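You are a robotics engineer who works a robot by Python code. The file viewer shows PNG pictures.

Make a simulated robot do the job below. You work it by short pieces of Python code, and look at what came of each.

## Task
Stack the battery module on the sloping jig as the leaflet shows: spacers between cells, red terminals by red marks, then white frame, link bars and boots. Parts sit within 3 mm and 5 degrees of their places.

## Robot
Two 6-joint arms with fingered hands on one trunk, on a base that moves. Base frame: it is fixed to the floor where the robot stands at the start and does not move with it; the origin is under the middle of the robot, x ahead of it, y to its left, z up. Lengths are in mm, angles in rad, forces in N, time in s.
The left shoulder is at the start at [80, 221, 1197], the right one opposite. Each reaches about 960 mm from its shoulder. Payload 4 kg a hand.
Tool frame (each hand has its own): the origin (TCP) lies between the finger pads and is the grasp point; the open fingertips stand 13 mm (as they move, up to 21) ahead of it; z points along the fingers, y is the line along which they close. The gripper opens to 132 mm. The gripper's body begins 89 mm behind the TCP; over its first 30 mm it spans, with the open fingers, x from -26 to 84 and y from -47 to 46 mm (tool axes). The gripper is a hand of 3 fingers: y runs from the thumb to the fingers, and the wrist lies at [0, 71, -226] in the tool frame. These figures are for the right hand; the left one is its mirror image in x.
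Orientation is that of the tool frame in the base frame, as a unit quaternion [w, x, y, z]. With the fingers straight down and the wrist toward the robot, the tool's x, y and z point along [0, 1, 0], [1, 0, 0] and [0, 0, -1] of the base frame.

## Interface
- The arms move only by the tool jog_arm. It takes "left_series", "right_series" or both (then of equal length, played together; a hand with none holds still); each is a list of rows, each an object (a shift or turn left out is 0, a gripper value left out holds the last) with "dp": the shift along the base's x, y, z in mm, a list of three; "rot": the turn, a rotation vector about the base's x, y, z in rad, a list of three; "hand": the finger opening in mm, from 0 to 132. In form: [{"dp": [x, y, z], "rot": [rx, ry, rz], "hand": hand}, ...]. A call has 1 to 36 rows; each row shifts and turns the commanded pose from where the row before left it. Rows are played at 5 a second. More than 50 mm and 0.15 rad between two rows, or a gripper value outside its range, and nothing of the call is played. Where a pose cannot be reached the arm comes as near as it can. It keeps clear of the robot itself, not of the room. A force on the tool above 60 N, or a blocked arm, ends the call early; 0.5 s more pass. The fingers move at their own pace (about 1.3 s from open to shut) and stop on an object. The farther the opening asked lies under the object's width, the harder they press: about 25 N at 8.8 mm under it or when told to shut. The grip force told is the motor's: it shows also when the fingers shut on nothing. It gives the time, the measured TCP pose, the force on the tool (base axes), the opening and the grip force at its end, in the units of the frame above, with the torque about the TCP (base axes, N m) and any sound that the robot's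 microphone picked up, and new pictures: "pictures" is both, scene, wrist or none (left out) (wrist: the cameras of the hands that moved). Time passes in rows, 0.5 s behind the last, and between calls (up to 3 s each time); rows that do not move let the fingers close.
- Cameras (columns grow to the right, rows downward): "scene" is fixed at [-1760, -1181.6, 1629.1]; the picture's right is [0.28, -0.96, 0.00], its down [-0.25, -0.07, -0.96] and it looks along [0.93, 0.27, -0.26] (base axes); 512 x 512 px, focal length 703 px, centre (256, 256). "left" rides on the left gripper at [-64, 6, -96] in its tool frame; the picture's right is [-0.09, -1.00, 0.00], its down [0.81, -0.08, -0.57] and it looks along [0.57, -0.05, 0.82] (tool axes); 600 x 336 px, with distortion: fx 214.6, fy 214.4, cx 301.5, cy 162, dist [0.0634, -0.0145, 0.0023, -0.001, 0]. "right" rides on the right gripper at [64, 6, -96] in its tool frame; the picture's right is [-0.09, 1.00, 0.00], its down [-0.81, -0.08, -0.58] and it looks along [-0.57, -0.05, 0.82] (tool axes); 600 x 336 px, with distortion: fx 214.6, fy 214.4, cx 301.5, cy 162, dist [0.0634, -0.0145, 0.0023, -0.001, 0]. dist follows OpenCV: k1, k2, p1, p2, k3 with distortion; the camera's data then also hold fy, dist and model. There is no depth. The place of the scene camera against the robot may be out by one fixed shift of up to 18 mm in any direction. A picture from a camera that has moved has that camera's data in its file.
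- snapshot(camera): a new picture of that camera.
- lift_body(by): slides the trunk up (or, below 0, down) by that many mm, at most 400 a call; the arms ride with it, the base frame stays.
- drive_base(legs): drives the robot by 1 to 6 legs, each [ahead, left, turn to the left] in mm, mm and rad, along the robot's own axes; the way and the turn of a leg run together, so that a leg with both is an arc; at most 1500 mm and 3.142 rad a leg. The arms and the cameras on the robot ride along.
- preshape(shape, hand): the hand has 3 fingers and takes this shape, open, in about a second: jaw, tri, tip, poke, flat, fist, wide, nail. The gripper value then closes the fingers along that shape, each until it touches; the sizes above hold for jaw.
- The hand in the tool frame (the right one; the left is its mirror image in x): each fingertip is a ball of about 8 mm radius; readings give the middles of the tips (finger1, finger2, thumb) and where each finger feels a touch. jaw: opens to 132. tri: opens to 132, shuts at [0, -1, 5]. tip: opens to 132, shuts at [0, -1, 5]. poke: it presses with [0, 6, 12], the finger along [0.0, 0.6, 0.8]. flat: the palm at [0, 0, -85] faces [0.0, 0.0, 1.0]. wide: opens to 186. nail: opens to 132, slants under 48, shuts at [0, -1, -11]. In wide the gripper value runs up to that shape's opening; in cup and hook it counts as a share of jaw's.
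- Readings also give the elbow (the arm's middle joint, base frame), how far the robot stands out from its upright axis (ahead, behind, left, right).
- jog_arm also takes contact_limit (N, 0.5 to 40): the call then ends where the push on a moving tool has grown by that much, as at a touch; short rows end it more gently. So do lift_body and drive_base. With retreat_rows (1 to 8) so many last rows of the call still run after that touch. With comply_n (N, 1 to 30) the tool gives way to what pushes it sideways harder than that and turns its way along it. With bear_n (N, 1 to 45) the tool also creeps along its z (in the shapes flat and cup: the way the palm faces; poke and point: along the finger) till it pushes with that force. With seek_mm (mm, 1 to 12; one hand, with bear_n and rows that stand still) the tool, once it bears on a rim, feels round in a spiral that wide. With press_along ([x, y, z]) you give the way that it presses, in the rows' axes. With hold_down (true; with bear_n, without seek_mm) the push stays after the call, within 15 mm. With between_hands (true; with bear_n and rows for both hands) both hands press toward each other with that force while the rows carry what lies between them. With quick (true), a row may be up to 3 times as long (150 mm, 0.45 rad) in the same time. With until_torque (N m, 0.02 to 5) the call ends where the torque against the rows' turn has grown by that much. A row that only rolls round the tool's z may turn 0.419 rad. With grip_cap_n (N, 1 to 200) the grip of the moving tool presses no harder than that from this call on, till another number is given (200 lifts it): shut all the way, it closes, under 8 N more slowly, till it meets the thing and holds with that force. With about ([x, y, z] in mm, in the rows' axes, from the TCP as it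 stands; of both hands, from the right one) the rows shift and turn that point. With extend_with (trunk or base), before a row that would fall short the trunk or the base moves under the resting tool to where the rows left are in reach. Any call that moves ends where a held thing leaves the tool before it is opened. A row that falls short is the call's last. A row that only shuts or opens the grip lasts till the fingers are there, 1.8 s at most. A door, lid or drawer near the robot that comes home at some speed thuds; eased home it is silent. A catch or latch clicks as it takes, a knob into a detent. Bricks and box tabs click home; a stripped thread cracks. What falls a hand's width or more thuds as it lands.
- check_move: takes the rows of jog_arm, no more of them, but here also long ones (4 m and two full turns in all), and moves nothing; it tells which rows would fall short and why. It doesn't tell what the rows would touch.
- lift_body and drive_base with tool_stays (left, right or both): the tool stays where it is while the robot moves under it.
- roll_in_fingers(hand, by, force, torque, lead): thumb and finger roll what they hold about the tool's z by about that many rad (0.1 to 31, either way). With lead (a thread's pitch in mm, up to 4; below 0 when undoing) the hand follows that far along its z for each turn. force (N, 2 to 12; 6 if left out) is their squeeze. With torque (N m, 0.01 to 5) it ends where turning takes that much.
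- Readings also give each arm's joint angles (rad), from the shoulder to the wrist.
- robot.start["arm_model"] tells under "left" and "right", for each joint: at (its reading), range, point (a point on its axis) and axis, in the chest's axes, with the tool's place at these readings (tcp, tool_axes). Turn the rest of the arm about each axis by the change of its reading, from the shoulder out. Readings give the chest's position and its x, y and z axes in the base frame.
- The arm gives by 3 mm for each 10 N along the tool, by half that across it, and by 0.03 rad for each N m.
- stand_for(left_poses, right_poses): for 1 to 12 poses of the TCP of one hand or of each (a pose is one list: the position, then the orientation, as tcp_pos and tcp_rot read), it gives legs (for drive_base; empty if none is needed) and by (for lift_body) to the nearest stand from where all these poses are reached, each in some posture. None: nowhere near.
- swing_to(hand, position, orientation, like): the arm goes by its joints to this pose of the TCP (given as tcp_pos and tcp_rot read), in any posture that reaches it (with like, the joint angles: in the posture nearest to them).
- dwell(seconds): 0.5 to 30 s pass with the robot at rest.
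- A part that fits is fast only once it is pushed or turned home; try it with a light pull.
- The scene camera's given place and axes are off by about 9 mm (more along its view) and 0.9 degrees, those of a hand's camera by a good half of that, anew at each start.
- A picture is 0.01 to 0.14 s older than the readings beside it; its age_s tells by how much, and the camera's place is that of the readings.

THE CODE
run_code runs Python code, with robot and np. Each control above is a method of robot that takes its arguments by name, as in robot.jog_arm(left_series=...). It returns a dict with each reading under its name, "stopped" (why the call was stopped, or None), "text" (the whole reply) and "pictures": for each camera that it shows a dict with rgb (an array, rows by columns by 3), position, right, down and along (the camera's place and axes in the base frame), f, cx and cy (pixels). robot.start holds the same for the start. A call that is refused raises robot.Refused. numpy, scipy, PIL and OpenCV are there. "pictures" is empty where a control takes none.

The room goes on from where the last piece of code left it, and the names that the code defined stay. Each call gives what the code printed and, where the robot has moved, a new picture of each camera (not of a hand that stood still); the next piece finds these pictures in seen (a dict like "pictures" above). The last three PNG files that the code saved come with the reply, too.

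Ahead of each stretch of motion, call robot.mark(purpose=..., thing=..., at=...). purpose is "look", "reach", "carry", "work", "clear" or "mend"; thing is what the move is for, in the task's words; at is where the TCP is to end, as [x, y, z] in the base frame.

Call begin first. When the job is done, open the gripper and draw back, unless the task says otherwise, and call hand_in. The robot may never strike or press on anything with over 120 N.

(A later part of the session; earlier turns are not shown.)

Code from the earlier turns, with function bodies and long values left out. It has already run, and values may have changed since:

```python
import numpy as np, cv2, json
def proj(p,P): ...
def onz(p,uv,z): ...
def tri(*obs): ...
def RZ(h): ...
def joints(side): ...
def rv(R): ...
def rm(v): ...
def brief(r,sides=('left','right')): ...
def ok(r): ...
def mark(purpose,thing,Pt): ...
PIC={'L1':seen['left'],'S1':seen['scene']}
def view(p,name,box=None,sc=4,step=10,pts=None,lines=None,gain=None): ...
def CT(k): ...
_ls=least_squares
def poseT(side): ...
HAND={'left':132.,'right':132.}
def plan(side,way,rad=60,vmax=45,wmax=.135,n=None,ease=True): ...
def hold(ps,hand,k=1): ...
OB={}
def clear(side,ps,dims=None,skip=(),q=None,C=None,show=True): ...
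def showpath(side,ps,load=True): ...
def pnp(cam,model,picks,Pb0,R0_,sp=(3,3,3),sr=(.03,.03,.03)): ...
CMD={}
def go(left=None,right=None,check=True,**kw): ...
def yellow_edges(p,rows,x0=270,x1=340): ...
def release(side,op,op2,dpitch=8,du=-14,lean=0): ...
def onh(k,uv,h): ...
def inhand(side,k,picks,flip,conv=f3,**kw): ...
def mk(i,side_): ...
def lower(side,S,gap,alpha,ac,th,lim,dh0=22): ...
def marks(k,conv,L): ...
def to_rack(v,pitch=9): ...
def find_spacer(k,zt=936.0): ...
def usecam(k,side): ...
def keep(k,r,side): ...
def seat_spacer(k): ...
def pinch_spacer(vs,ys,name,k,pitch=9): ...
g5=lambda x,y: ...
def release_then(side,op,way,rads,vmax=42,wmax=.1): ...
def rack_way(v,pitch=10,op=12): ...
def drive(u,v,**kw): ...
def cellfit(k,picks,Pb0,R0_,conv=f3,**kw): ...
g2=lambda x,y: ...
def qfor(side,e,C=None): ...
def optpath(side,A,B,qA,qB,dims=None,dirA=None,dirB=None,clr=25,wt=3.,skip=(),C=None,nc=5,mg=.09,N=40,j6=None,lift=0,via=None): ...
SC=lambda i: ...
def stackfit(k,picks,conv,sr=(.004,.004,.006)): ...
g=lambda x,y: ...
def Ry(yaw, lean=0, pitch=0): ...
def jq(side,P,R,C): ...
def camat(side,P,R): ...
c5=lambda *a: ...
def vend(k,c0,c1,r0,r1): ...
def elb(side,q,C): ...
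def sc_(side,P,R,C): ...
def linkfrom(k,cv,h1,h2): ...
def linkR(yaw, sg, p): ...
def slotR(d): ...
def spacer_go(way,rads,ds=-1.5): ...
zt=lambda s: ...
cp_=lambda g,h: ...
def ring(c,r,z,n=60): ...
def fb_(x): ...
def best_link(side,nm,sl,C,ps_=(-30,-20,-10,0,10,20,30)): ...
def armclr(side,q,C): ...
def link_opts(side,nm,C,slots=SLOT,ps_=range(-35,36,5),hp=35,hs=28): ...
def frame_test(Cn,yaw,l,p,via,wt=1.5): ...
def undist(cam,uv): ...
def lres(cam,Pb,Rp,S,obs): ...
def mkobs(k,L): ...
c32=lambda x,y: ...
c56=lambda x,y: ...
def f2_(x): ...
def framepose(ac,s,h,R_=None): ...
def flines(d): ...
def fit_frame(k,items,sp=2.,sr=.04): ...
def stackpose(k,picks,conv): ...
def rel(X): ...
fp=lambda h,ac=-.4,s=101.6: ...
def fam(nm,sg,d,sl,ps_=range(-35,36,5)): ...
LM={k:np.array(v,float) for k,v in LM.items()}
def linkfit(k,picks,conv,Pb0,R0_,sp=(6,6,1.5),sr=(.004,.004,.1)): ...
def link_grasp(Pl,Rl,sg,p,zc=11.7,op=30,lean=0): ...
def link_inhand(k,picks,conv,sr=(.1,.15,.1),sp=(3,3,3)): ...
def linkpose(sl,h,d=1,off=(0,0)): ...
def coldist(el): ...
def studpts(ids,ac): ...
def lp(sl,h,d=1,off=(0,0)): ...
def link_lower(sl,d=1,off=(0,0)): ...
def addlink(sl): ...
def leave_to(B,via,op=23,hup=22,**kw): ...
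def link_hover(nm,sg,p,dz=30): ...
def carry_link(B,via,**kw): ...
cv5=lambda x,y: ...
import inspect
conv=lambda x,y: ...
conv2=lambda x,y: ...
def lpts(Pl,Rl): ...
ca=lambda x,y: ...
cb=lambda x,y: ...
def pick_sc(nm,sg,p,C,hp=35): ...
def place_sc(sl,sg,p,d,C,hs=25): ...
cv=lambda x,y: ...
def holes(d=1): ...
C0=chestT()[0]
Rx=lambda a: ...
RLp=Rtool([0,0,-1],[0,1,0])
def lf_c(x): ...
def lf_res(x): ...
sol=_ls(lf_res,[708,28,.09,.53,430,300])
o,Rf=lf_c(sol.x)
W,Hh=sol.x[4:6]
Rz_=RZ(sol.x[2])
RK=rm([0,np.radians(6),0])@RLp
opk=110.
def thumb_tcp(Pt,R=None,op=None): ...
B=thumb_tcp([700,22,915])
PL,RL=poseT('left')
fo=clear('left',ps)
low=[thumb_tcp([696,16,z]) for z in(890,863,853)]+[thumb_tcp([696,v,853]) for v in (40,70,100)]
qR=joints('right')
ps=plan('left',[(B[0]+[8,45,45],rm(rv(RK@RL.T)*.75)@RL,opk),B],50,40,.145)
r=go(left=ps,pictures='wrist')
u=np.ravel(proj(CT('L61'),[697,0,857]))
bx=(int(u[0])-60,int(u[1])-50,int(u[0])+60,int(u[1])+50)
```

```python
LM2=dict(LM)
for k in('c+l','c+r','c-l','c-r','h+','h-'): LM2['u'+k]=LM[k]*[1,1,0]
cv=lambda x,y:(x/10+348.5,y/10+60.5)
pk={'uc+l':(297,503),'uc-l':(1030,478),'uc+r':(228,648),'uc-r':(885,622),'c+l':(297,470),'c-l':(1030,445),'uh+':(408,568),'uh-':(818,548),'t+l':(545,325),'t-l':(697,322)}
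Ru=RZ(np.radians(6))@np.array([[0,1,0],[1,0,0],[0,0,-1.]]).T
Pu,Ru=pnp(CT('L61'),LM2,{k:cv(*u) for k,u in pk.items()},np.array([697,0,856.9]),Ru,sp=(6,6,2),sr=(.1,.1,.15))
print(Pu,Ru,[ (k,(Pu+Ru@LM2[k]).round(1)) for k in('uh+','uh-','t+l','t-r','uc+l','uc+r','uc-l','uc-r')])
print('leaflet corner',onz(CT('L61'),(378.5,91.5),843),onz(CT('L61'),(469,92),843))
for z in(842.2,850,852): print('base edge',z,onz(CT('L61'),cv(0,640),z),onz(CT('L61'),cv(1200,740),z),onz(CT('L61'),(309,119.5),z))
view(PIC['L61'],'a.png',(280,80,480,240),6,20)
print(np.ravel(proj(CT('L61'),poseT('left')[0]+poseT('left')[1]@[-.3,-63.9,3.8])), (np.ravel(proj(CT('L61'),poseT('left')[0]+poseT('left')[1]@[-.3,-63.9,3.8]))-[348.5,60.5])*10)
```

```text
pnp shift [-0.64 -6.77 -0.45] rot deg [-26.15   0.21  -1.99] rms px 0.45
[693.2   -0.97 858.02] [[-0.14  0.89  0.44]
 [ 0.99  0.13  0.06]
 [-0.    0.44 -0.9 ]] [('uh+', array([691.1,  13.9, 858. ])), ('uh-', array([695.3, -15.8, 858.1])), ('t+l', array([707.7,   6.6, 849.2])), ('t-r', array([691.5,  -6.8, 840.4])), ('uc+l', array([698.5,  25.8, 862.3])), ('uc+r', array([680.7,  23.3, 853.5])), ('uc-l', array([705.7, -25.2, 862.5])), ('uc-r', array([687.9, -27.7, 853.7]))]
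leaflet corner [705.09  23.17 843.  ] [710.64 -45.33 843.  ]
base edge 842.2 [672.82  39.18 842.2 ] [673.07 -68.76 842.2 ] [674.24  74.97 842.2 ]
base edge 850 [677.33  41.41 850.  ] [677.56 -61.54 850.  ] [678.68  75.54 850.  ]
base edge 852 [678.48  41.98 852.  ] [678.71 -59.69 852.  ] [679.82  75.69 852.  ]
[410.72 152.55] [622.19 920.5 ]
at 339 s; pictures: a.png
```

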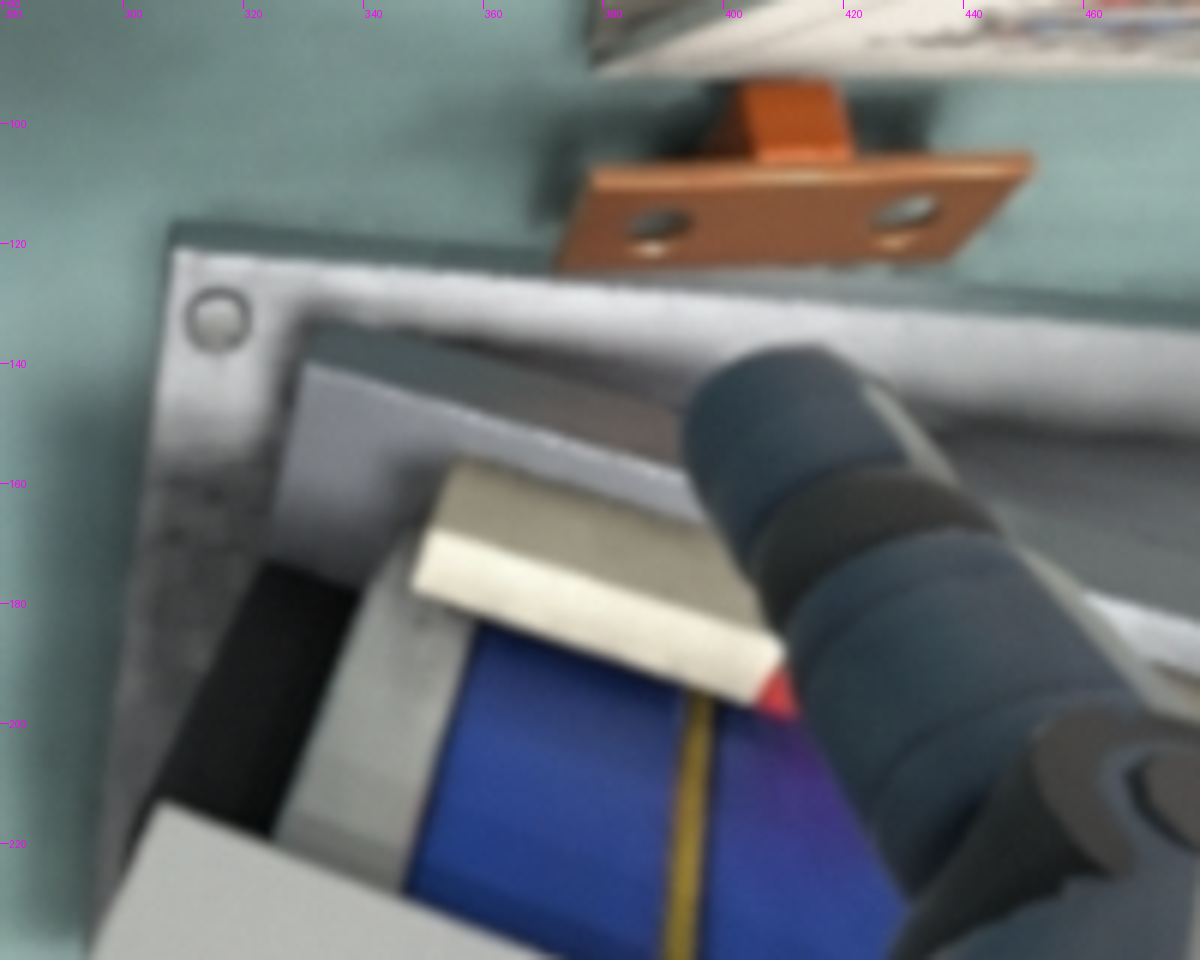

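```python
RK=rm([np.radians(4),0,0])@rm([0,np.radians(7),0])@RLp
print(RK[:,2],RK[:,1])
hole=Pu+Ru@LM2['uh+'];b0=hole-Ru[:,2]*6.65;print(b0)
CMD.pop('left',None)
w=[thumb_tcp(b0+[3,1,22]),thumb_tcp(b0+[.8,.5,5])]
ps=plan('left',w,12,14,.06)
ps+=[thumb_tcp(b0+[.8,.5,5]+np.array([.7,4.5,-15.5])*t) for t in np.linspace(0,1,6)[1:]]
showpath('left',ps,False);clear('left',ps,skip=('table',))
print([ (e[0]+e[1]@[-12,63,5]).round(1) for e in ps[-1:]],[ (e[0]+e[1]@[12,63,5]).round(1) for e in ps[-1:]])
mark('mend','link bar 1-2',ps[-1][0])
r=go(left=ps,contact_limit=2.5,pictures='wrist');keep('L62',r,'left')
print([l for l in r['text'].split('\n') if 'left_fingertips' in l or 'left_touch' in l])
P,R=poseT('left');print('thumb',P+R@[-.3,-63.9,3.8])
view(PIC['L62'],'a.png',(330,80,530,230),6,20)
```

```text
[-0.12  0.07 -0.99] [0.   1.   0.07]
[688.21  13.5  863.93]
698,83,913 t6; 694,80,902 t7; 691,78,890 t8; 690,77,881 t8; 689,77,877 t8; 689,78,874 t8; 689,79,871 t8; 689,80,868 t8; 690,81,864 t8; 690,82,861 t8
left rows 10 worst margin (np.float64(0.73), 0) maxerr 0.0 q end [-0.5  -0.34  0.    1.64  0.66 -1.15  1.89] elbow [ 437.  290. 1217.] min elbow z 1217
h23:rail1 m0.73 | h14:slope m0.76 | h8:slope m0.79 | h7:slope m0.80 | h6:slope m0.80 | h7:slope m0.80 | h7:slope m0.80 | h7:slope m0.80 | h7:slope m0.81 | h7:slope m0.81
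[array([701.5, 145.4, 859.8])] [array([677.7, 145.2, 862.8])]
left T [691.4  79.4 875.6] z [-0.117, 0.059, -0.991] y [0.003, 0.998, 0.059] F [-0.4  1.1  1. ] open 110.1 grip 0.1 q [-0.51 -0.36  0.    1.7   0.66 -1.18  1.91] touch [None, None, [-4.9, -72.0, 11.9]]
t 341.5 base [366.4, -242.6, -0.65] chest [364.9, -247.1, 1583.0] stopped stopped in row 8 (left hand): the force on the tool changed by as much as was asked; the commanded pose now lies on the row's line, as far along as the tool got
  >> left joints allow a turn about the tool's z of: [1.396, -0.698]
  >> stops so far: 1
  >> stopped in row 8 (left hand): the force on the tool changed by as much as was asked; the commanded pose now lies on the row's line, as far along as the tool got
['left_fingertips: [[-12.5, 63.1, 5.0], [11.9, 62.7, 5.9], [-0.3, -63.9, 3.8]]', 'left_touch: [-, -, [-4.9, -72.0, 11.9]]']
thumb [690.4   14.37 868.15]
at 342 s; pictures: scene, left, a.png
```

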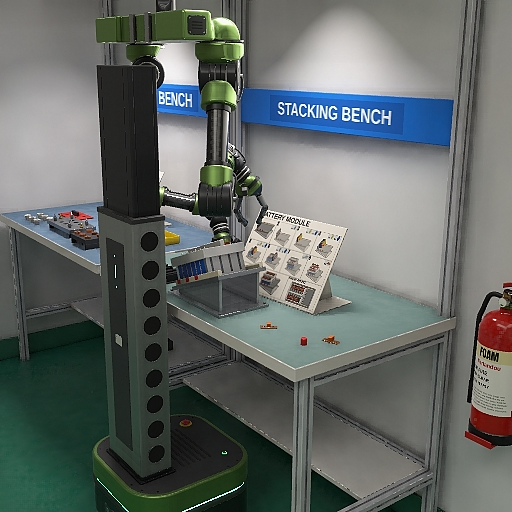

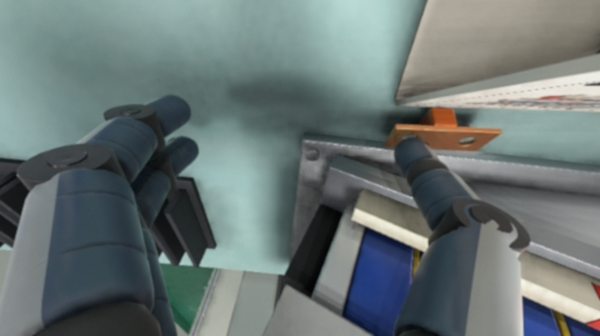

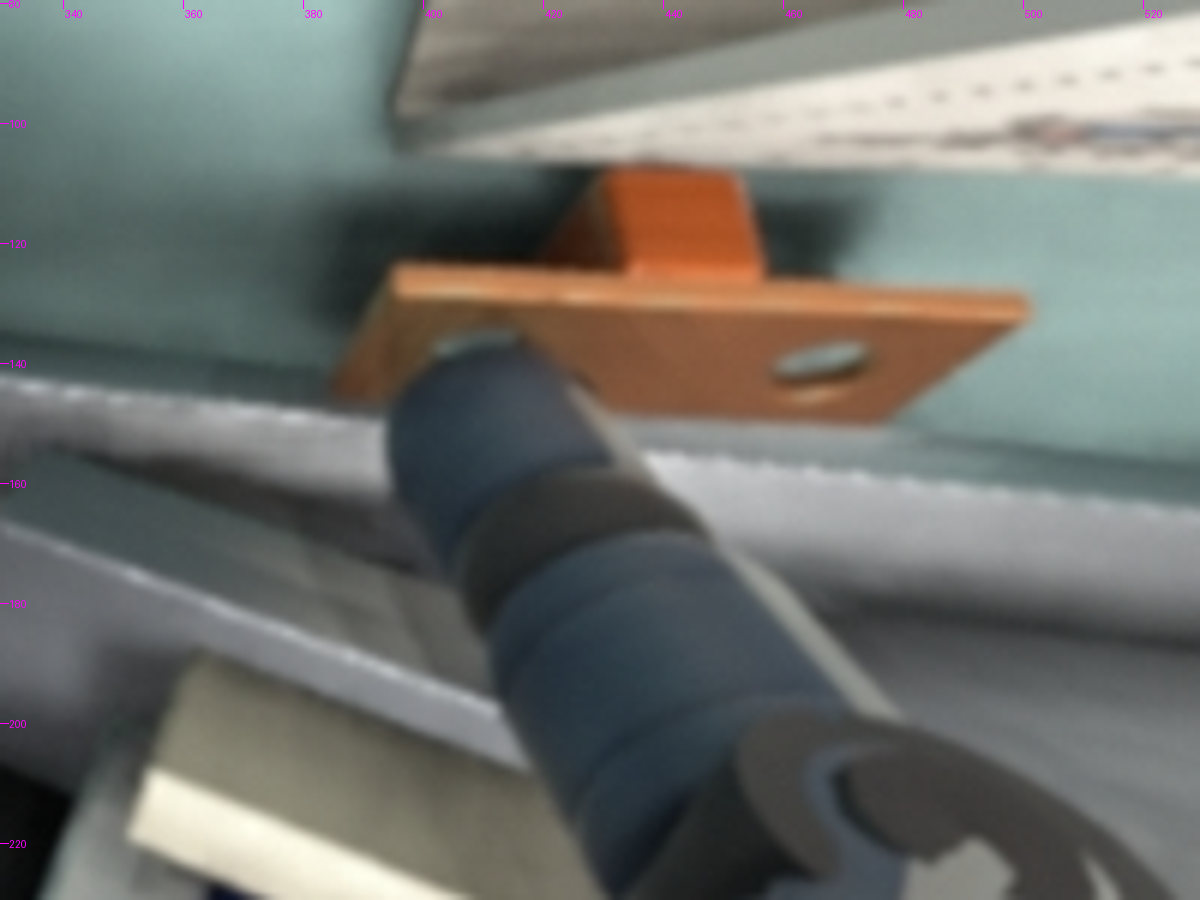

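```python
CMD.pop('left',None);P,R=poseT('left')
ps=[(P+np.array(d),R,opk) for d in([-1,2.5,0],[-2,6,0],[-2,10,0],[-1.5,14,0],[-1,18,0],[0,22,0],[1,26,0],[2,30,0])]
mark('mend','link bar 1-2',ps[-1][0])
r=go(left=ps,bear_n=2.5,press_along=[0,0,-1],pictures='wrist');keep('L63',r,'left')
print([l for l in r['text'].split('\n') if 'left_fingertips' in l or 'left_touch' in l])
P,R=poseT('left');print('thumb',P+R@[-.3,-63.9,3.8])
view(PIC['L63'],'a.png',(350,80,550,230),6,20)
```

```text
left T [692.5 108.5 869.2] z [-0.117, 0.059, -0.991] y [0.001, 0.998, 0.06] F [-0.6  0.4  0.3] open 110.2 grip 0.0 q [-0.39 -0.38  0.    1.7   0.67 -1.23  1.79] touch None
t 343.8 base [366.5, -242.6, -0.65] chest [365.0, -247.0, 1583.0] stopped None
  >> left joints allow a turn about the tool's z of: [1.396, -0.698]
  >> stops so far: 1
['left_fingertips: [[-12.5, 63.1, 5.0], [11.9, 62.7, 5.9], [-0.1, -64.5, 3.8]]']
thumb [691.15  46.05 861.17]
at 344 s; pictures: scene, left, a.png
```

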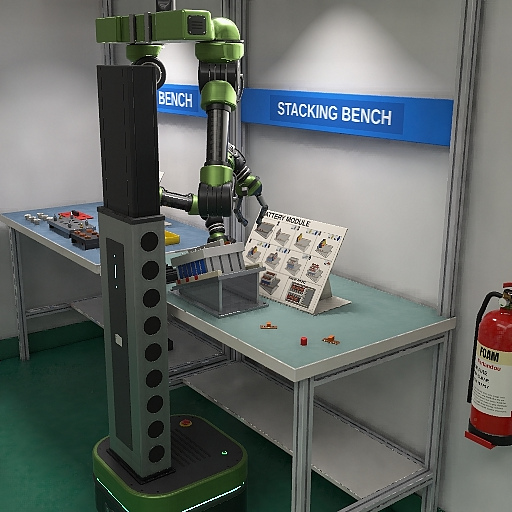

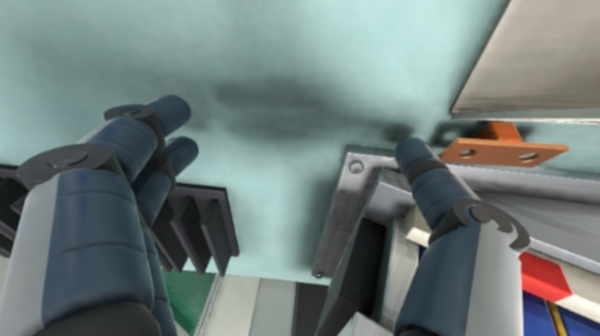

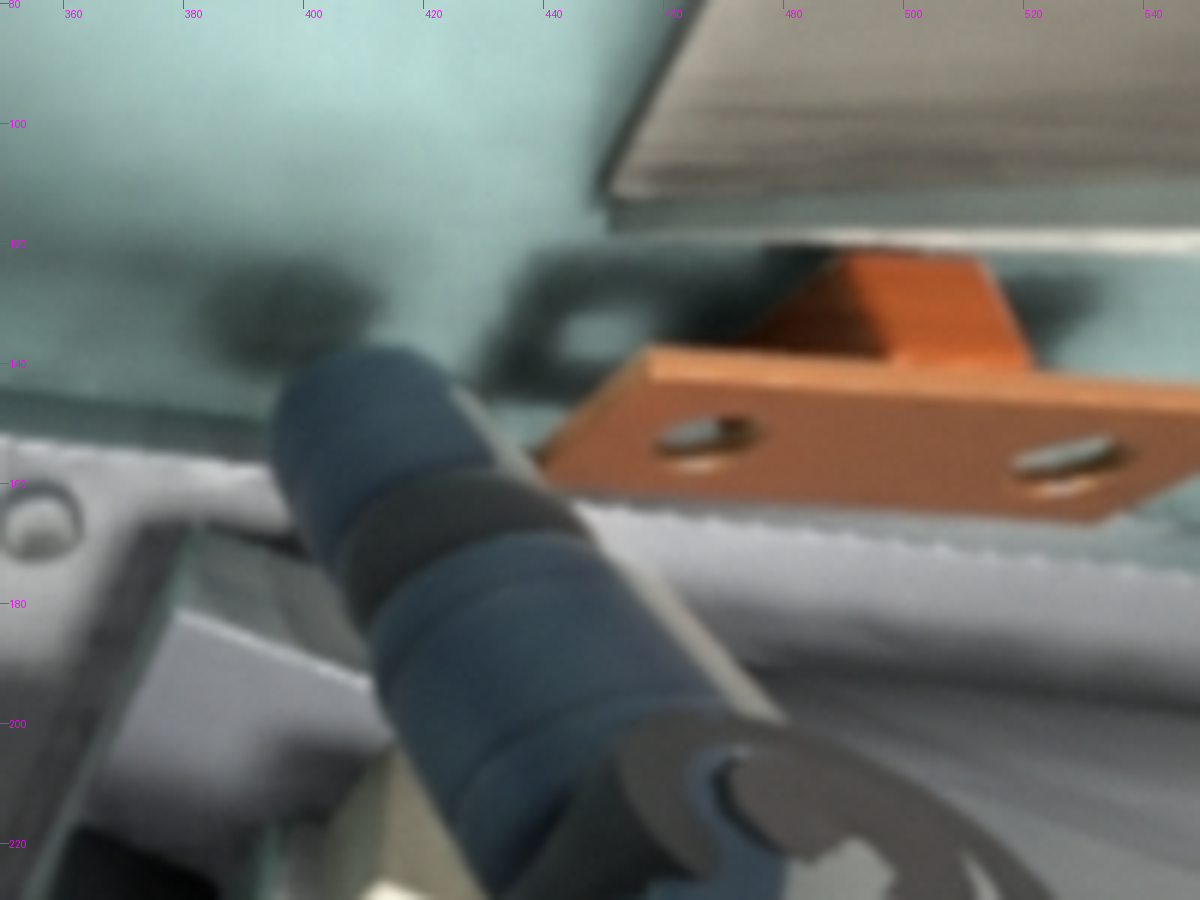

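```python
cv=lambda x,y:(x/6+349.5,y/6+79.5)
pk={'c+l':(650,345),'uc+l':(650,380),'uh+':(710,435),'uh-':(1072,457),'uc-r':(1095,522),'t+l':(848,255),'t-l':(980,255)}
Pu,Ru=pnp(CT('L63'),LM2,{k:cv(*u) for k,u in pk.items()},Pu,Ru,sp=(4,6,2),sr=(.1,.05,.1))
print(Pu,Ru,[ (k,(Pu+Ru@LM2[k]).round(1)) for k in('uh+','uh-','t+l','t-r','uc+l','uc+r','uc-l','uc-r')])
print(np.round(CT('L63')['position'],1))
c,Rf,h=OB['leaflet'];print('camera in leaflet frame',(np.array(CT('L63')['position'])-c)@Rf,h)
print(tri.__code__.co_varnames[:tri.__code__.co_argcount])
for nm,obs in (('leaflet corner',[('L61',(378.3,91.5)),('L62',(395.5,104.5)),('L63',(451.3,117.5))]),('base corner top',[('L61',(308.7,121)),('L62',(302,139.5)),('L63',(347,151))])):
    try: print(nm,tri([(CT(k),u) for k,u in obs]))
    except Exception as e: print(e)
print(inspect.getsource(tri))
view(PIC['L63'],'a.png',(300,0,600,336),3,20)
```

```text
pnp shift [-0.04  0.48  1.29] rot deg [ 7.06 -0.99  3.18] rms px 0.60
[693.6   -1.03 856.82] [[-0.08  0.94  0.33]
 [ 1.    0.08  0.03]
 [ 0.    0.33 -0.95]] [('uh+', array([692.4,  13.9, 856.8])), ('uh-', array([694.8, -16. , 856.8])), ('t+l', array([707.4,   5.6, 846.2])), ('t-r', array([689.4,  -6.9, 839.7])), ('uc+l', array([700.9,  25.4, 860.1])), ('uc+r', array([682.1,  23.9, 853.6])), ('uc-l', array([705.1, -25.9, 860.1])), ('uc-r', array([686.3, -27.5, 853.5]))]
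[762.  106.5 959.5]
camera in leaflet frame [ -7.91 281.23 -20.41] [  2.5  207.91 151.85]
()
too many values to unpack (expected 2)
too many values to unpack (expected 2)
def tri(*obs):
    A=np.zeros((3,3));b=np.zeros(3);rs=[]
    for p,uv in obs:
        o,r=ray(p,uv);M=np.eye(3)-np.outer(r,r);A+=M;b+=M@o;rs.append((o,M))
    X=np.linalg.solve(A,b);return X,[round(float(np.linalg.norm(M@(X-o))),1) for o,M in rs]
at 344 s; pictures: a.png
```

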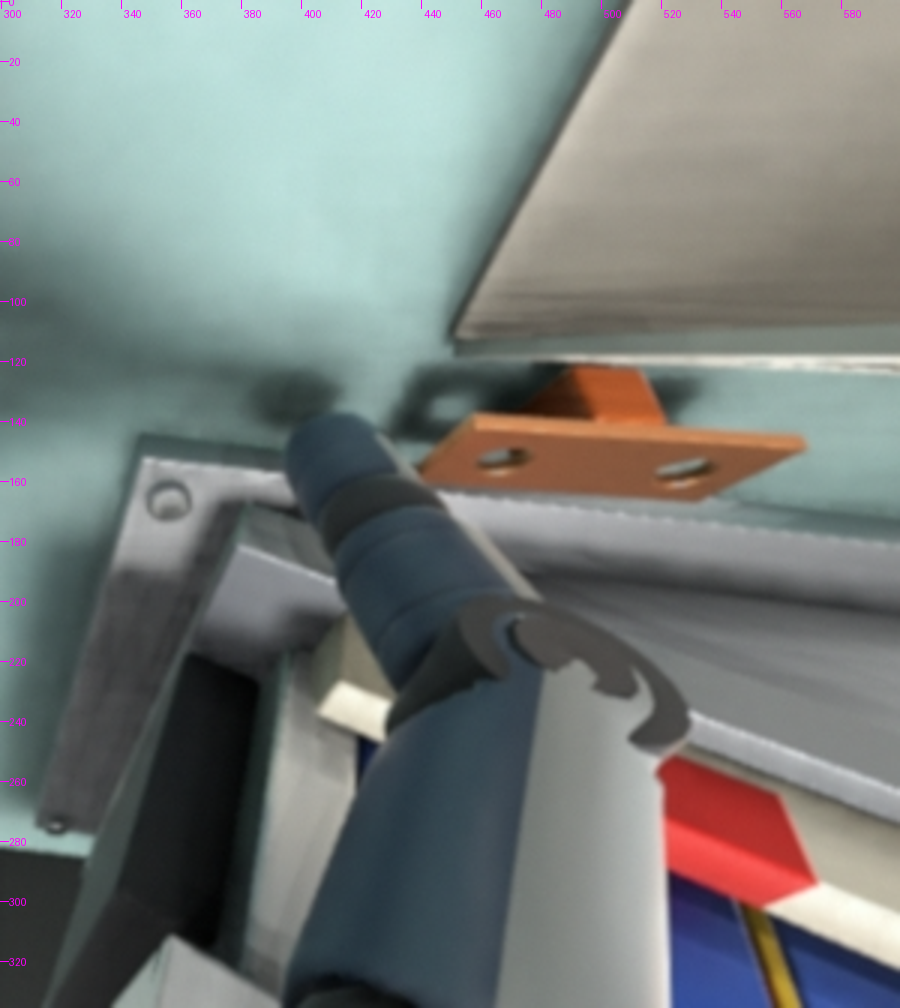

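```python
RK=rm([np.radians(1.5),0,0])@rm([0,np.radians(7),0])@RLp
CMD.pop('left',None);P,R=poseT('left')
Pw=np.array([698.5,65.,886.])
ps=plan('left',[(P+[2,-6,16],R,opk),(Pw,RK,132.)],12,20,.06)
showpath('left',ps,False);clear('left',ps,skip=('table',))
mark('mend','link bar 1-2',Pw)
r=go(left=ps,contact_limit=3)
if ok(r):
    r=robot.preshape(shape='wide',hand='left');brief(r,['left'])
    print([l for l in r['text'].split('\n') if 'left_fingertips' in l or 'left_touch' in l])
r=robot.snapshot(camera='left');keep('L64',r,'left')
view(PIC['L64'],'a.png',(300,40,600,300),4,20)
```

```text
693,100,883 t8; 696,82,885 t7; 698,65,886 t7
left rows 3 worst margin (np.float64(0.76), 0) maxerr 0.0 q end [-0.51 -0.34  0.    1.7   0.69 -1.19  1.92] elbow [ 440.  290. 1217.] min elbow z 1217
h11:slope m0.76 | h13:slope m0.79 | h12:leaflet m0.82
left T [699.6  64.8 886.8] z [-0.12, 0.031, -0.992] y [0.003, 1.0, 0.031] F [-0.2  0.1 -0.1] open 130.5 grip 0.1 q [-0.53 -0.34  0.    1.71  0.68 -1.19  1.93] touch None
t 346.5 base [366.5, -242.7, -0.65] chest [365.0, -247.2, 1583.0] stopped None
  >> left joints allow a turn about the tool's z of: [1.396, -0.698]
  >> stops so far: 1
  err left [ 1.1 -0.2  0.8] [ 0.27 -0.1  -0.16]
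left T [699.4  64.8 886.9] z [-0.12, 0.031, -0.992] y [0.003, 1.0, 0.031] F [-0.1  0.   0.4] open 185.3 grip 0.1 q [-0.53 -0.34  0.    1.71  0.68 -1.19  1.93] touch None
t 347.4 base [366.5, -242.7, -0.65] chest [365.0, -247.2, 1583.0] stopped None
  >> stops so far: 1
['left_fingertips: [[-12.4, 101.0, -12.2], [11.6, 101.0, -12.5], [-0.1, -103.1, -14.0]]']
at 347 s; pictures: scene, left, a.png
```

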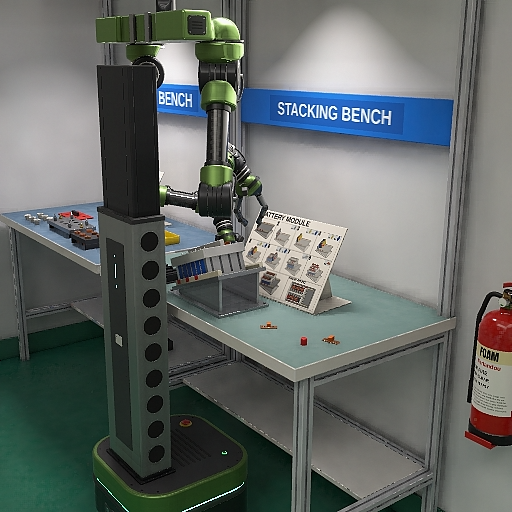

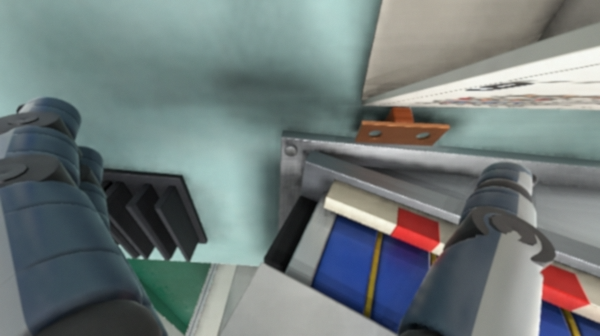

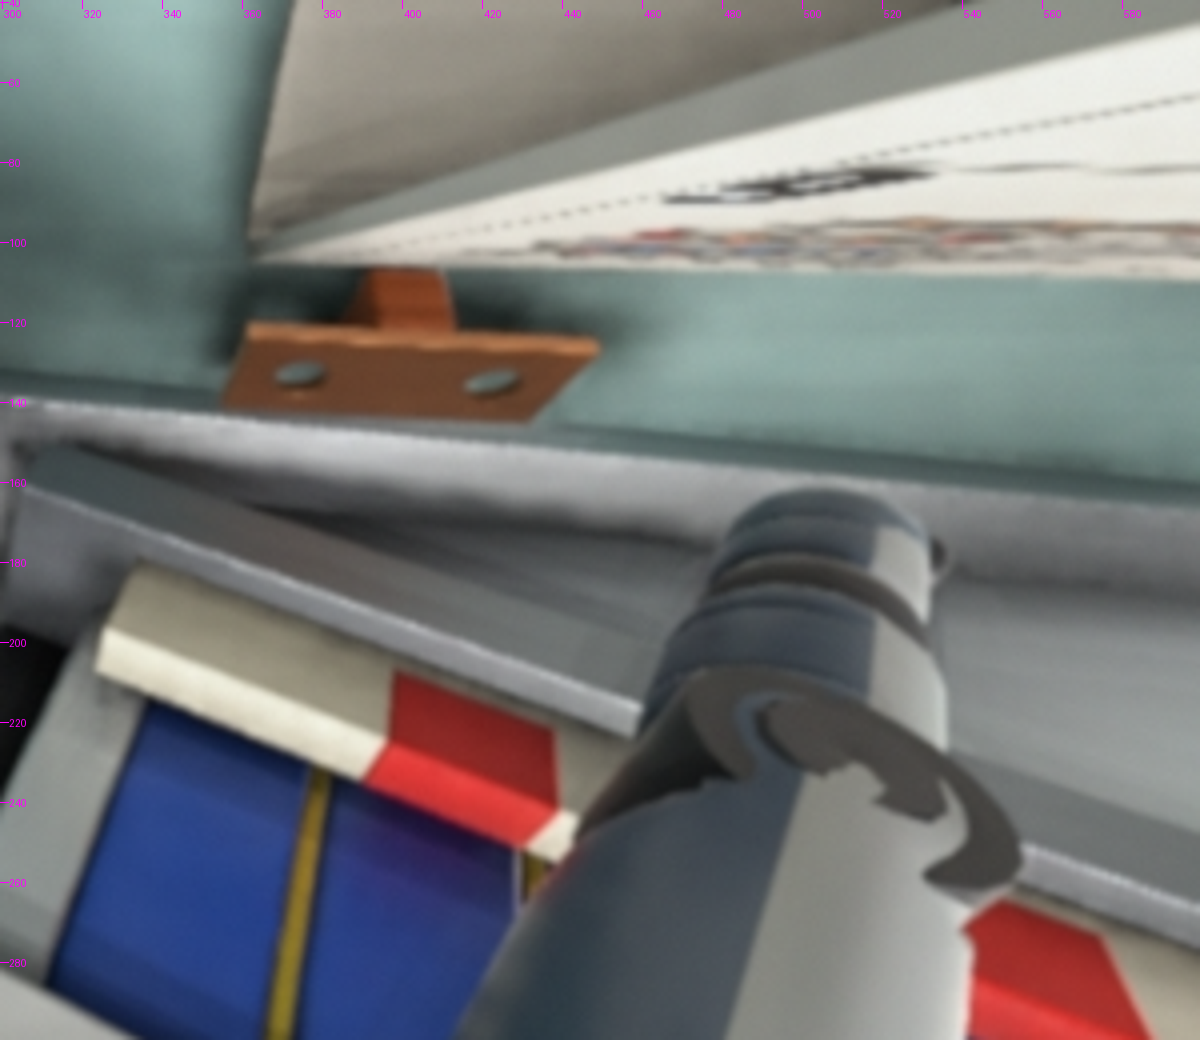

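```python
HAND['left']=186.;CMD.pop('left',None)
def wt_(Pt): return (np.array(Pt,float)-RK@[-.1,-103.1,-14],RK,186.)
ps=plan('left',[wt_([698.5,-42,875]),wt_([696.5,-42,854])],10,12,.06)
showpath('left',ps,False)
e=ps[-1];print('fingers',e[0]+e[1]@[-12.4,101,-12.3],e[0]+e[1]@[11.6,101,-12.5],'camera',e[0]+e[1]@[-64,6,-108])
mark('mend','link bar 1-2',ps[-1][0])
r=go(left=ps,contact_limit=2.5,pictures='wrist');keep('L65',r,'left')
print([l for l in r['text'].split('\n') if 'left_fingertips' in l or 'left_touch' in l])
P,R=poseT('left');print('thumb',P+R@[-.1,-103.1,-14])
view(PIC['L65'],'a.png',(300,40,600,300),4,20)
```

```text
699,63,882 t7; 697,62,872 t7; 696,61,863 t7; 695,61,853 t7; 695,61,846 t7; 694,61,842 t7
fingers [708.5  162.11 856.16] [684.7  162.03 859.28] camera [771.38  64.82 942.34]
left T [693.9  63.8 843.7] z [-0.129, 0.025, -0.991] y [-0.008, 1.0, 0.026] F [-0.3  0.3 -0.3] open 185.3 grip 0.1 q [-0.53 -0.3   0.    1.54  0.73 -1.08  1.85] touch None
t 349.7 base [366.5, -242.7, -0.65] chest [365.0, -247.2, 1583.0] stopped None
  >> left joints allow a turn about the tool's z of: [1.92, -0.698]
  >> stops so far: 1
  err left [-0.8  2.4  0.9] [0.01 0.4  0.44]
['left_fingertips: [[-12.0, 101.0, -13.0], [11.5, 101.7, -11.7], [-0.1, -103.1, -14.0]]']
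thumb [697.4  -40.43 853.58]
at 350 s; pictures: scene, left, a.png
```

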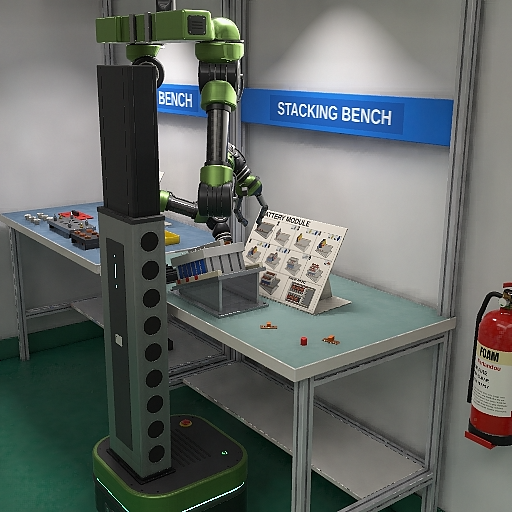

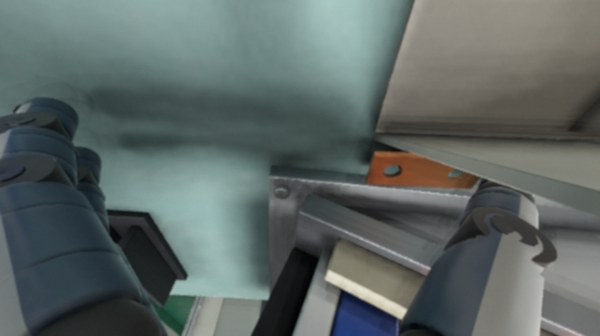

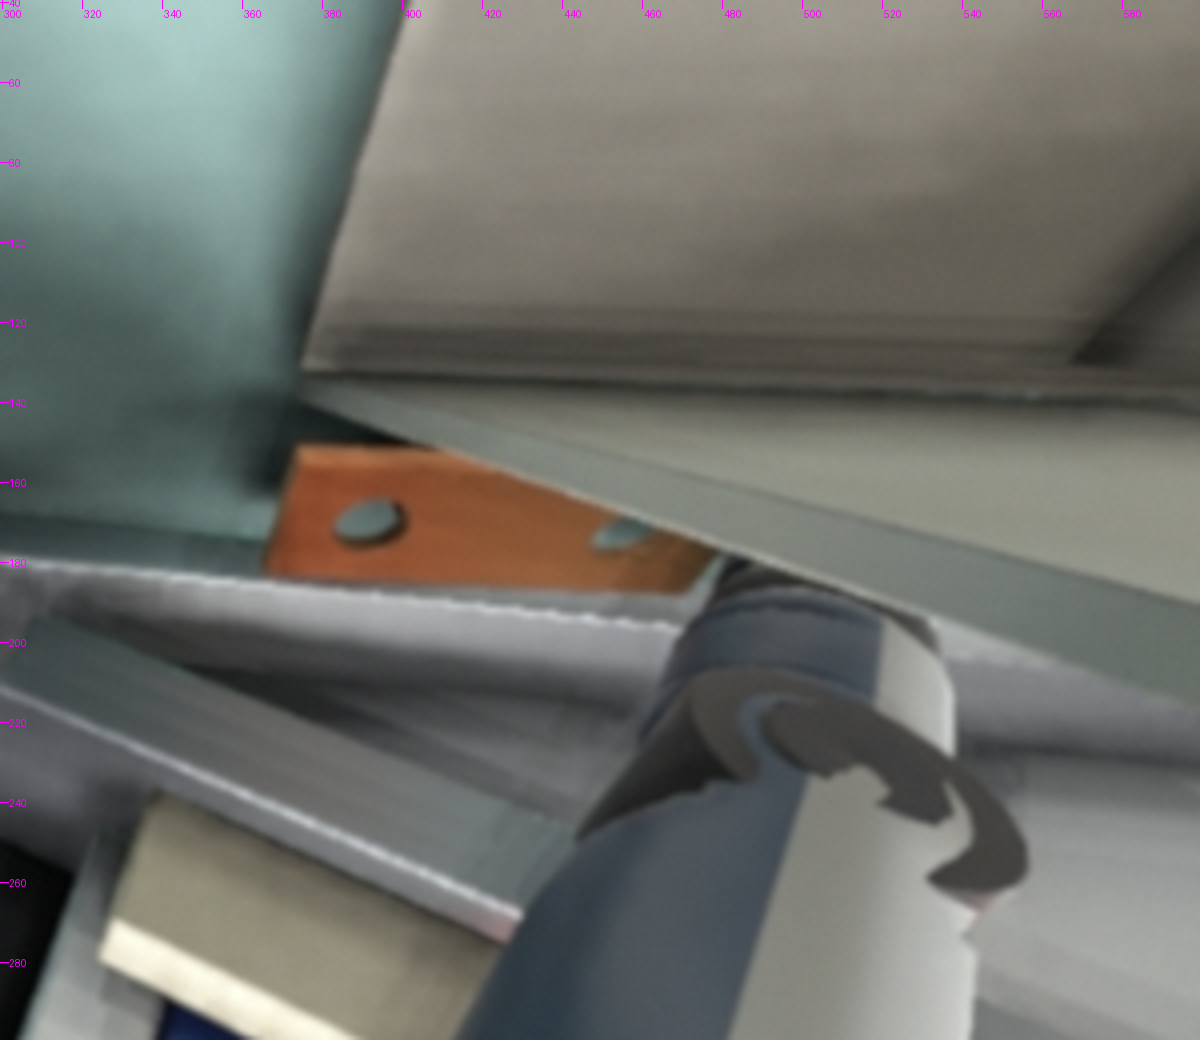

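```python
CMD.pop('left',None);P,R=poseT('left')
ps=plan('left',[(P+[-3,28,0],R,186.),(P+[-4,56,0],R,186.),(P+[-1.5,82,0],R,186.)],10,7,.06,ease=False)
print(len(ps))
mark('mend','link bar 1-2',ps[-1][0])
r=go(left=ps,contact_limit=4,pictures='wrist');keep('L66',r,'left')
print([l for l in r['text'].split('\n') if 'left_fingertips' in l or 'left_touch' in l])
P,R=poseT('left');print('thumb',P+R@[-.1,-103.1,-14])
view(PIC['L66'],'a.png',(340,80,600,260),5,20)
```

```text
12
left T [692.3 144.6 841.8] z [-0.124, 0.023, -0.992] y [-0.006, 1.0, 0.024] F [-0.  -1.1  0.3] open 185.3 grip 0.1 q [-0.19 -0.38  0.    1.59  0.72 -1.28  1.57] touch [None, None, [-0.5, -92.0, -16.0]]
t 353.5 base [366.5, -242.7, -0.65] chest [364.9, -247.0, 1583.0] stopped None
  >> left joints allow a turn about the tool's z of: [1.571, -0.873]
  >> stops so far: 1
  err left [-1.  -0.4 -0.4] [-0.02 -0.12 -0.06]
['left_fingertips: [[-12.0, 101.0, -13.0], [11.5, 101.7, -11.7], [0.1, -103.6, -14.8]]', 'left_touch: [-, -, [-0.5, -92.0, -16.0]]']
thumb [695.55  40.37 853.63]
at 353 s; pictures: scene, left, a.png
```

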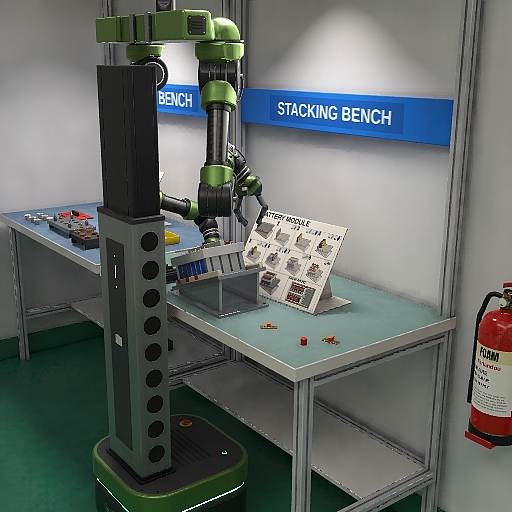

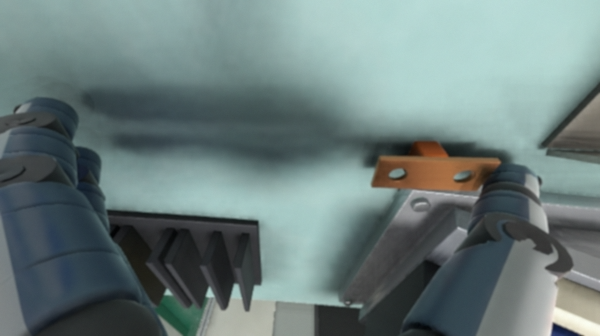

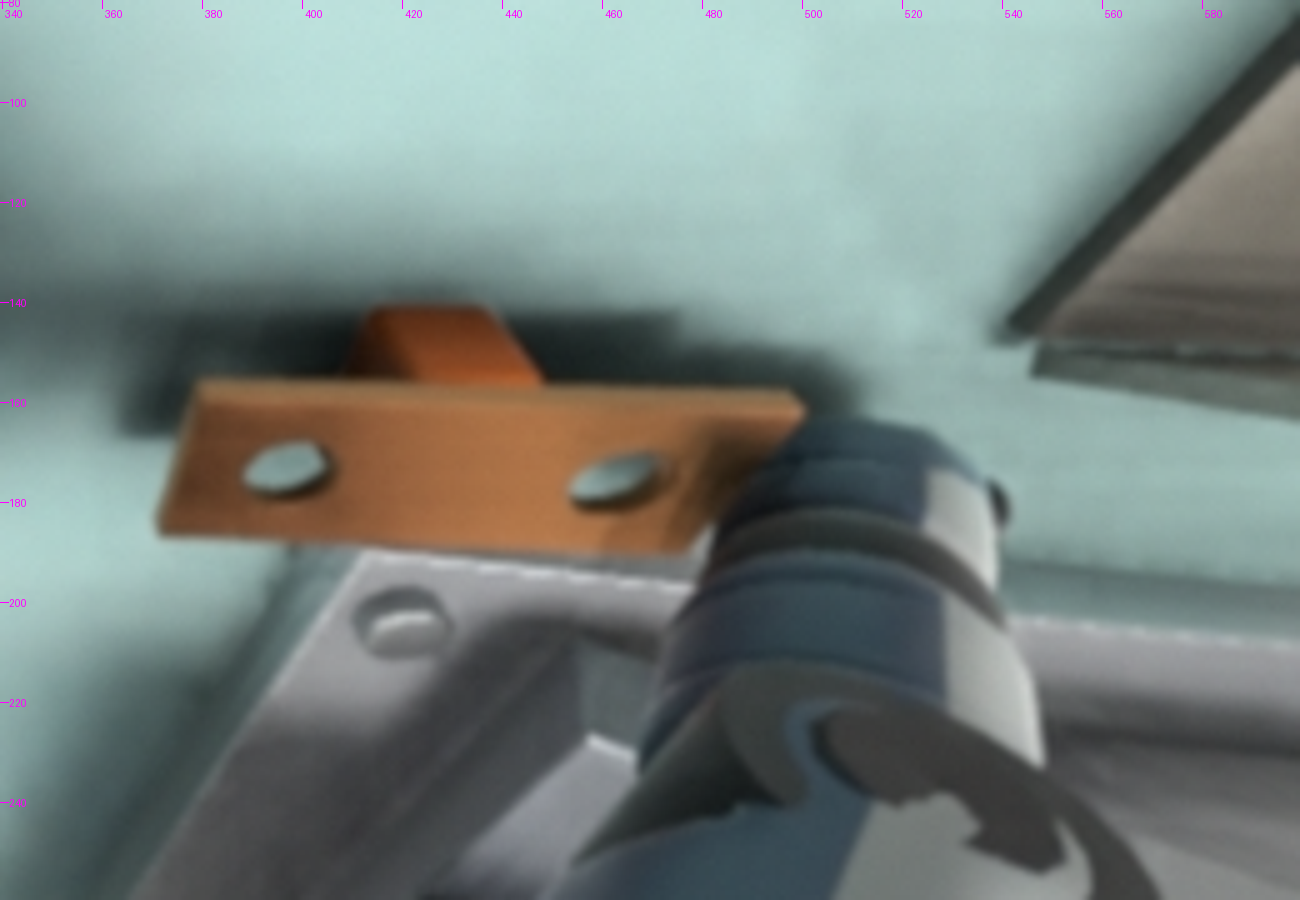

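```python
cv=lambda x,y:(x/5+339.5,y/5+79.5)
pk={'uc+l':(198,400),'c+l':(200,381),'uc-l':(806,412),'c-l':(792,392),'uc+r':(157,535),'uc-r':(688,553),'uh+':(288,472),'uh-':(622,482),'t+l':(375,306),'t-l':(486,306)}
Ru=np.array([[0,1,0],[1,0,0],[0,0,-1.]]).T
Pu,Ru=pnp(CT('L66'),LM2,{k:cv(*u) for k,u in pk.items()},np.array([696,78,856.9]),Ru,sp=(8,8,1.5),sr=(.1,.1,.2))
print(Pu,Ru)
yw=np.arctan2(Ru[1,0],Ru[0,0])-np.pi/2;print(np.degrees(yw))
RG=RZ(yw)@rm([0,np.radians(2),0])@RLp
Pg=np.array([Pu[0],Pu[1],855.4])-RG@[0,0,4.7]
CMD.pop('left',None);P,R=poseT('left')
Bh=(Pg+[0,0,24],RG,72.)
ps=[(P+[0,-4,8],R,186.),(P+[0,-7,22],R,186.)]
for t in(.2,.42,.64,.84,.96,1): ps.append((ps[1][0]+(Bh[0]-ps[1][0])*t+[0,0,20*t*(1-t)*2],rm(rv(RG@R.T)*t)@R,186-114*t))
showpath('left',ps,False)
clear('left',[(e[0],e[1],min(e[2],132)) for e in ps[3:]]+[(Pg,RG,72.),(Pg,RG,50.)],skip=('table',))
```

```text
pnp shift [-0.38 -1.76  1.67] rot deg [-1.17 -1.02 -7.27] rms px 0.49
[694.38  77.51 855.23] [[-0.13  0.99  0.02]
 [ 0.99  0.13 -0.02]
 [-0.02  0.02 -1.  ]]
7.257046607190832
693,139,850 t7; 693,136,864 t7; 693,124,874 t6; 693,111,882 t5; 694,98,886 t4; 694,87,886 t3; 694,79,884 t2; 694,77,884 t2
left rows 7 worst margin (np.float64(0.72), 1) maxerr 0.0 q end [-0.51 -0.4   0.    1.67  0.71 -0.96  1.89] elbow [ 418.  302. 1223.] min elbow z 1223
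h15:slope m0.73 | h17:slope m0.72 | h18:slope m0.72 | h18:slope m0.72 | h17:leaflet m0.72 | h6:leafstand m0.75 | h11:frameS m0.75
at 353 s; pictures: none, as the robot has not moved
```

```python
mark('mend','link bar 1-2',Bh[0])
r=go(left=ps,pictures='wrist');keep('L67',r,'left')
print([l for l in r['text'].split('\n') if 'left_fingertips' in l or 'left_touch' in l])
view(PIC['L67'],'a.png',(200,70,410,200),6,20)
```

```text
left T [694.5  77.5 884.8] z [-0.037, -0.005, -0.999] y [-0.13, 0.992, 0.0] F [ 0.9 -0.1  0.1] open 82.1 grip 11.3 q [-0.52 -0.43  0.    1.77  0.68 -1.01  1.95] touch None
t 355.6 base [366.5, -242.7, -0.65] chest [364.9, -247.0, 1583.0] stopped None
  >> left joints allow a turn about the tool's z of: [1.745, -0.524]
  >> stops so far: 1
  err left [0.  0.  0.7] [0.   0.14 0.2 ]
['left_fingertips: [[-11.8, 48.6, 5.5], [11.7, 48.6, 5.0], [0.2, -49.8, 3.7]]']
at 356 s; pictures: scene, left, a.png
```

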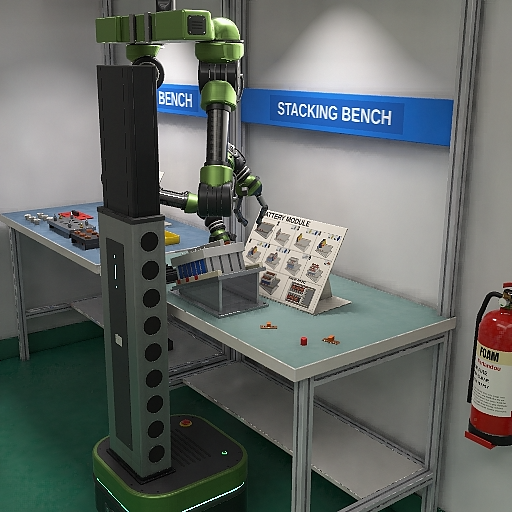

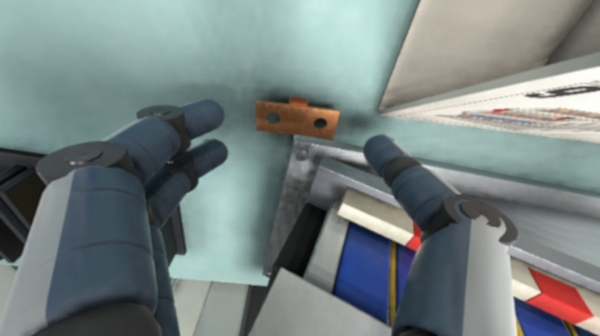

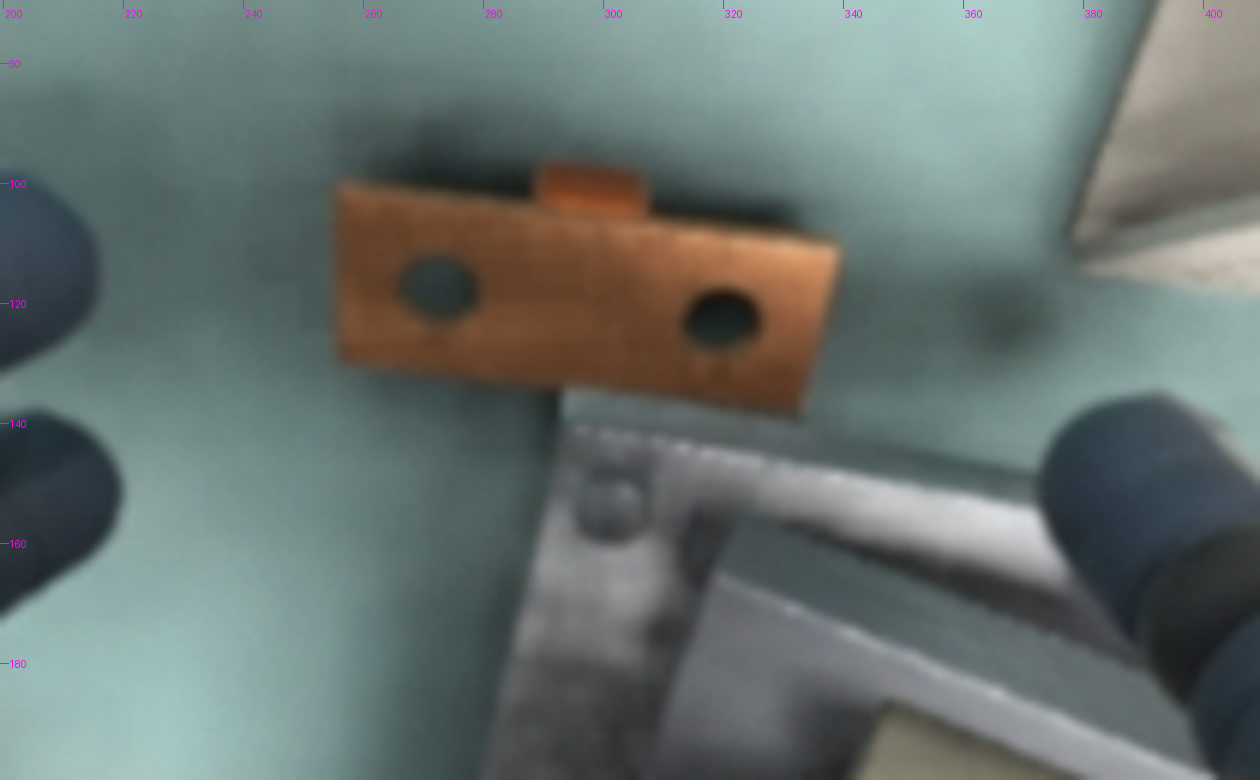

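```python
cv=lambda x,y:(x/6+199.5,y/6+69.5)
pk={'uc+l':(338,192),'uc-l':(842,245),'uc+r':(338,362),'uc-r':(803,417),'uh+':(438,290),'uh-':(722,320),'t+l':(540,163),'t-l':(642,171)}
Pu,Ru=pnp(CT('L67'),LM2,{k:cv(*u) for k,u in pk.items()},Pu,RZ(yw)@np.array([[0,1,0],[1,0,0],[0,0,-1.]]).T,sp=(5,5,1.5),sr=(.005,.005,.1))
print(Pu);yw=np.arctan2(Ru[1,0],Ru[0,0])-np.pi/2;print(np.degrees(yw))
RG=RZ(yw)@rm([0,np.radians(1.5),0])@RLp
Pg=np.array([Pu[0],Pu[1],Pu[2]-1.4])-RG@[0,-.3,4.7];print(Pg)
CMD.pop('left',None);HAND['left']=72.
ps=plan('left',[(Pg+[0,0,10],RG,66.),(Pg,RG,64.)],6,7,.06)
ps=hold(hold(ps,64.),0.)
mark('mend','link bar 1-2',Pg)
r=go(left=ps,contact_limit=4,grip_cap_n=6,pictures='wrist');keep('L68',r,'left')
print([l for l in r['text'].split('\n') if 'left_fingertips' in l or 'left_touch' in l])
view(PIC['L68'],'a.png',(200,70,410,200),6,20)
```

```text
pnp shift [-0.95  1.2  -0.75] rot deg [0.04 0.01 0.86] rms px 0.42
[695.69  76.72 855.98]
6.394780136360218
[695.77  77.04 859.28]
left T [695.6  80.  859.2] z [-0.023, -0.001, -1.0] y [-0.113, 0.994, 0.002] F [ 0.2  0.1 -0.7] open 48.3 grip 6.5 q [-0.52 -0.41  0.    1.67  0.71 -0.96  1.87] touch [[-9.9, 25.9, 5.7], [9.9, 25.7, 5.0], [-0.2, -25.5, 3.7]]
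t 358.8 base [366.5, -242.7, -0.65] chest [364.9, -247.0, 1583.0] stopped None
  >> left joints allow a turn about the tool's z of: [2.094, -0.524]
  >> stops so far: 1
  err left [-0.2  2.9 -0.1] [ 0.12 -0.15  0.11]
['left_fingertips: [[-12.1, 31.6, 5.2], [11.9, 31.7, 4.9], [0.3, -32.2, 4.3]]', 'left_touch: [[-9.9, 25.9, 5.7], [9.9, 25.7, 5.0], [-0.2, -25.5, 3.7]]']
at 359 s; pictures: scene, left, a.png
```

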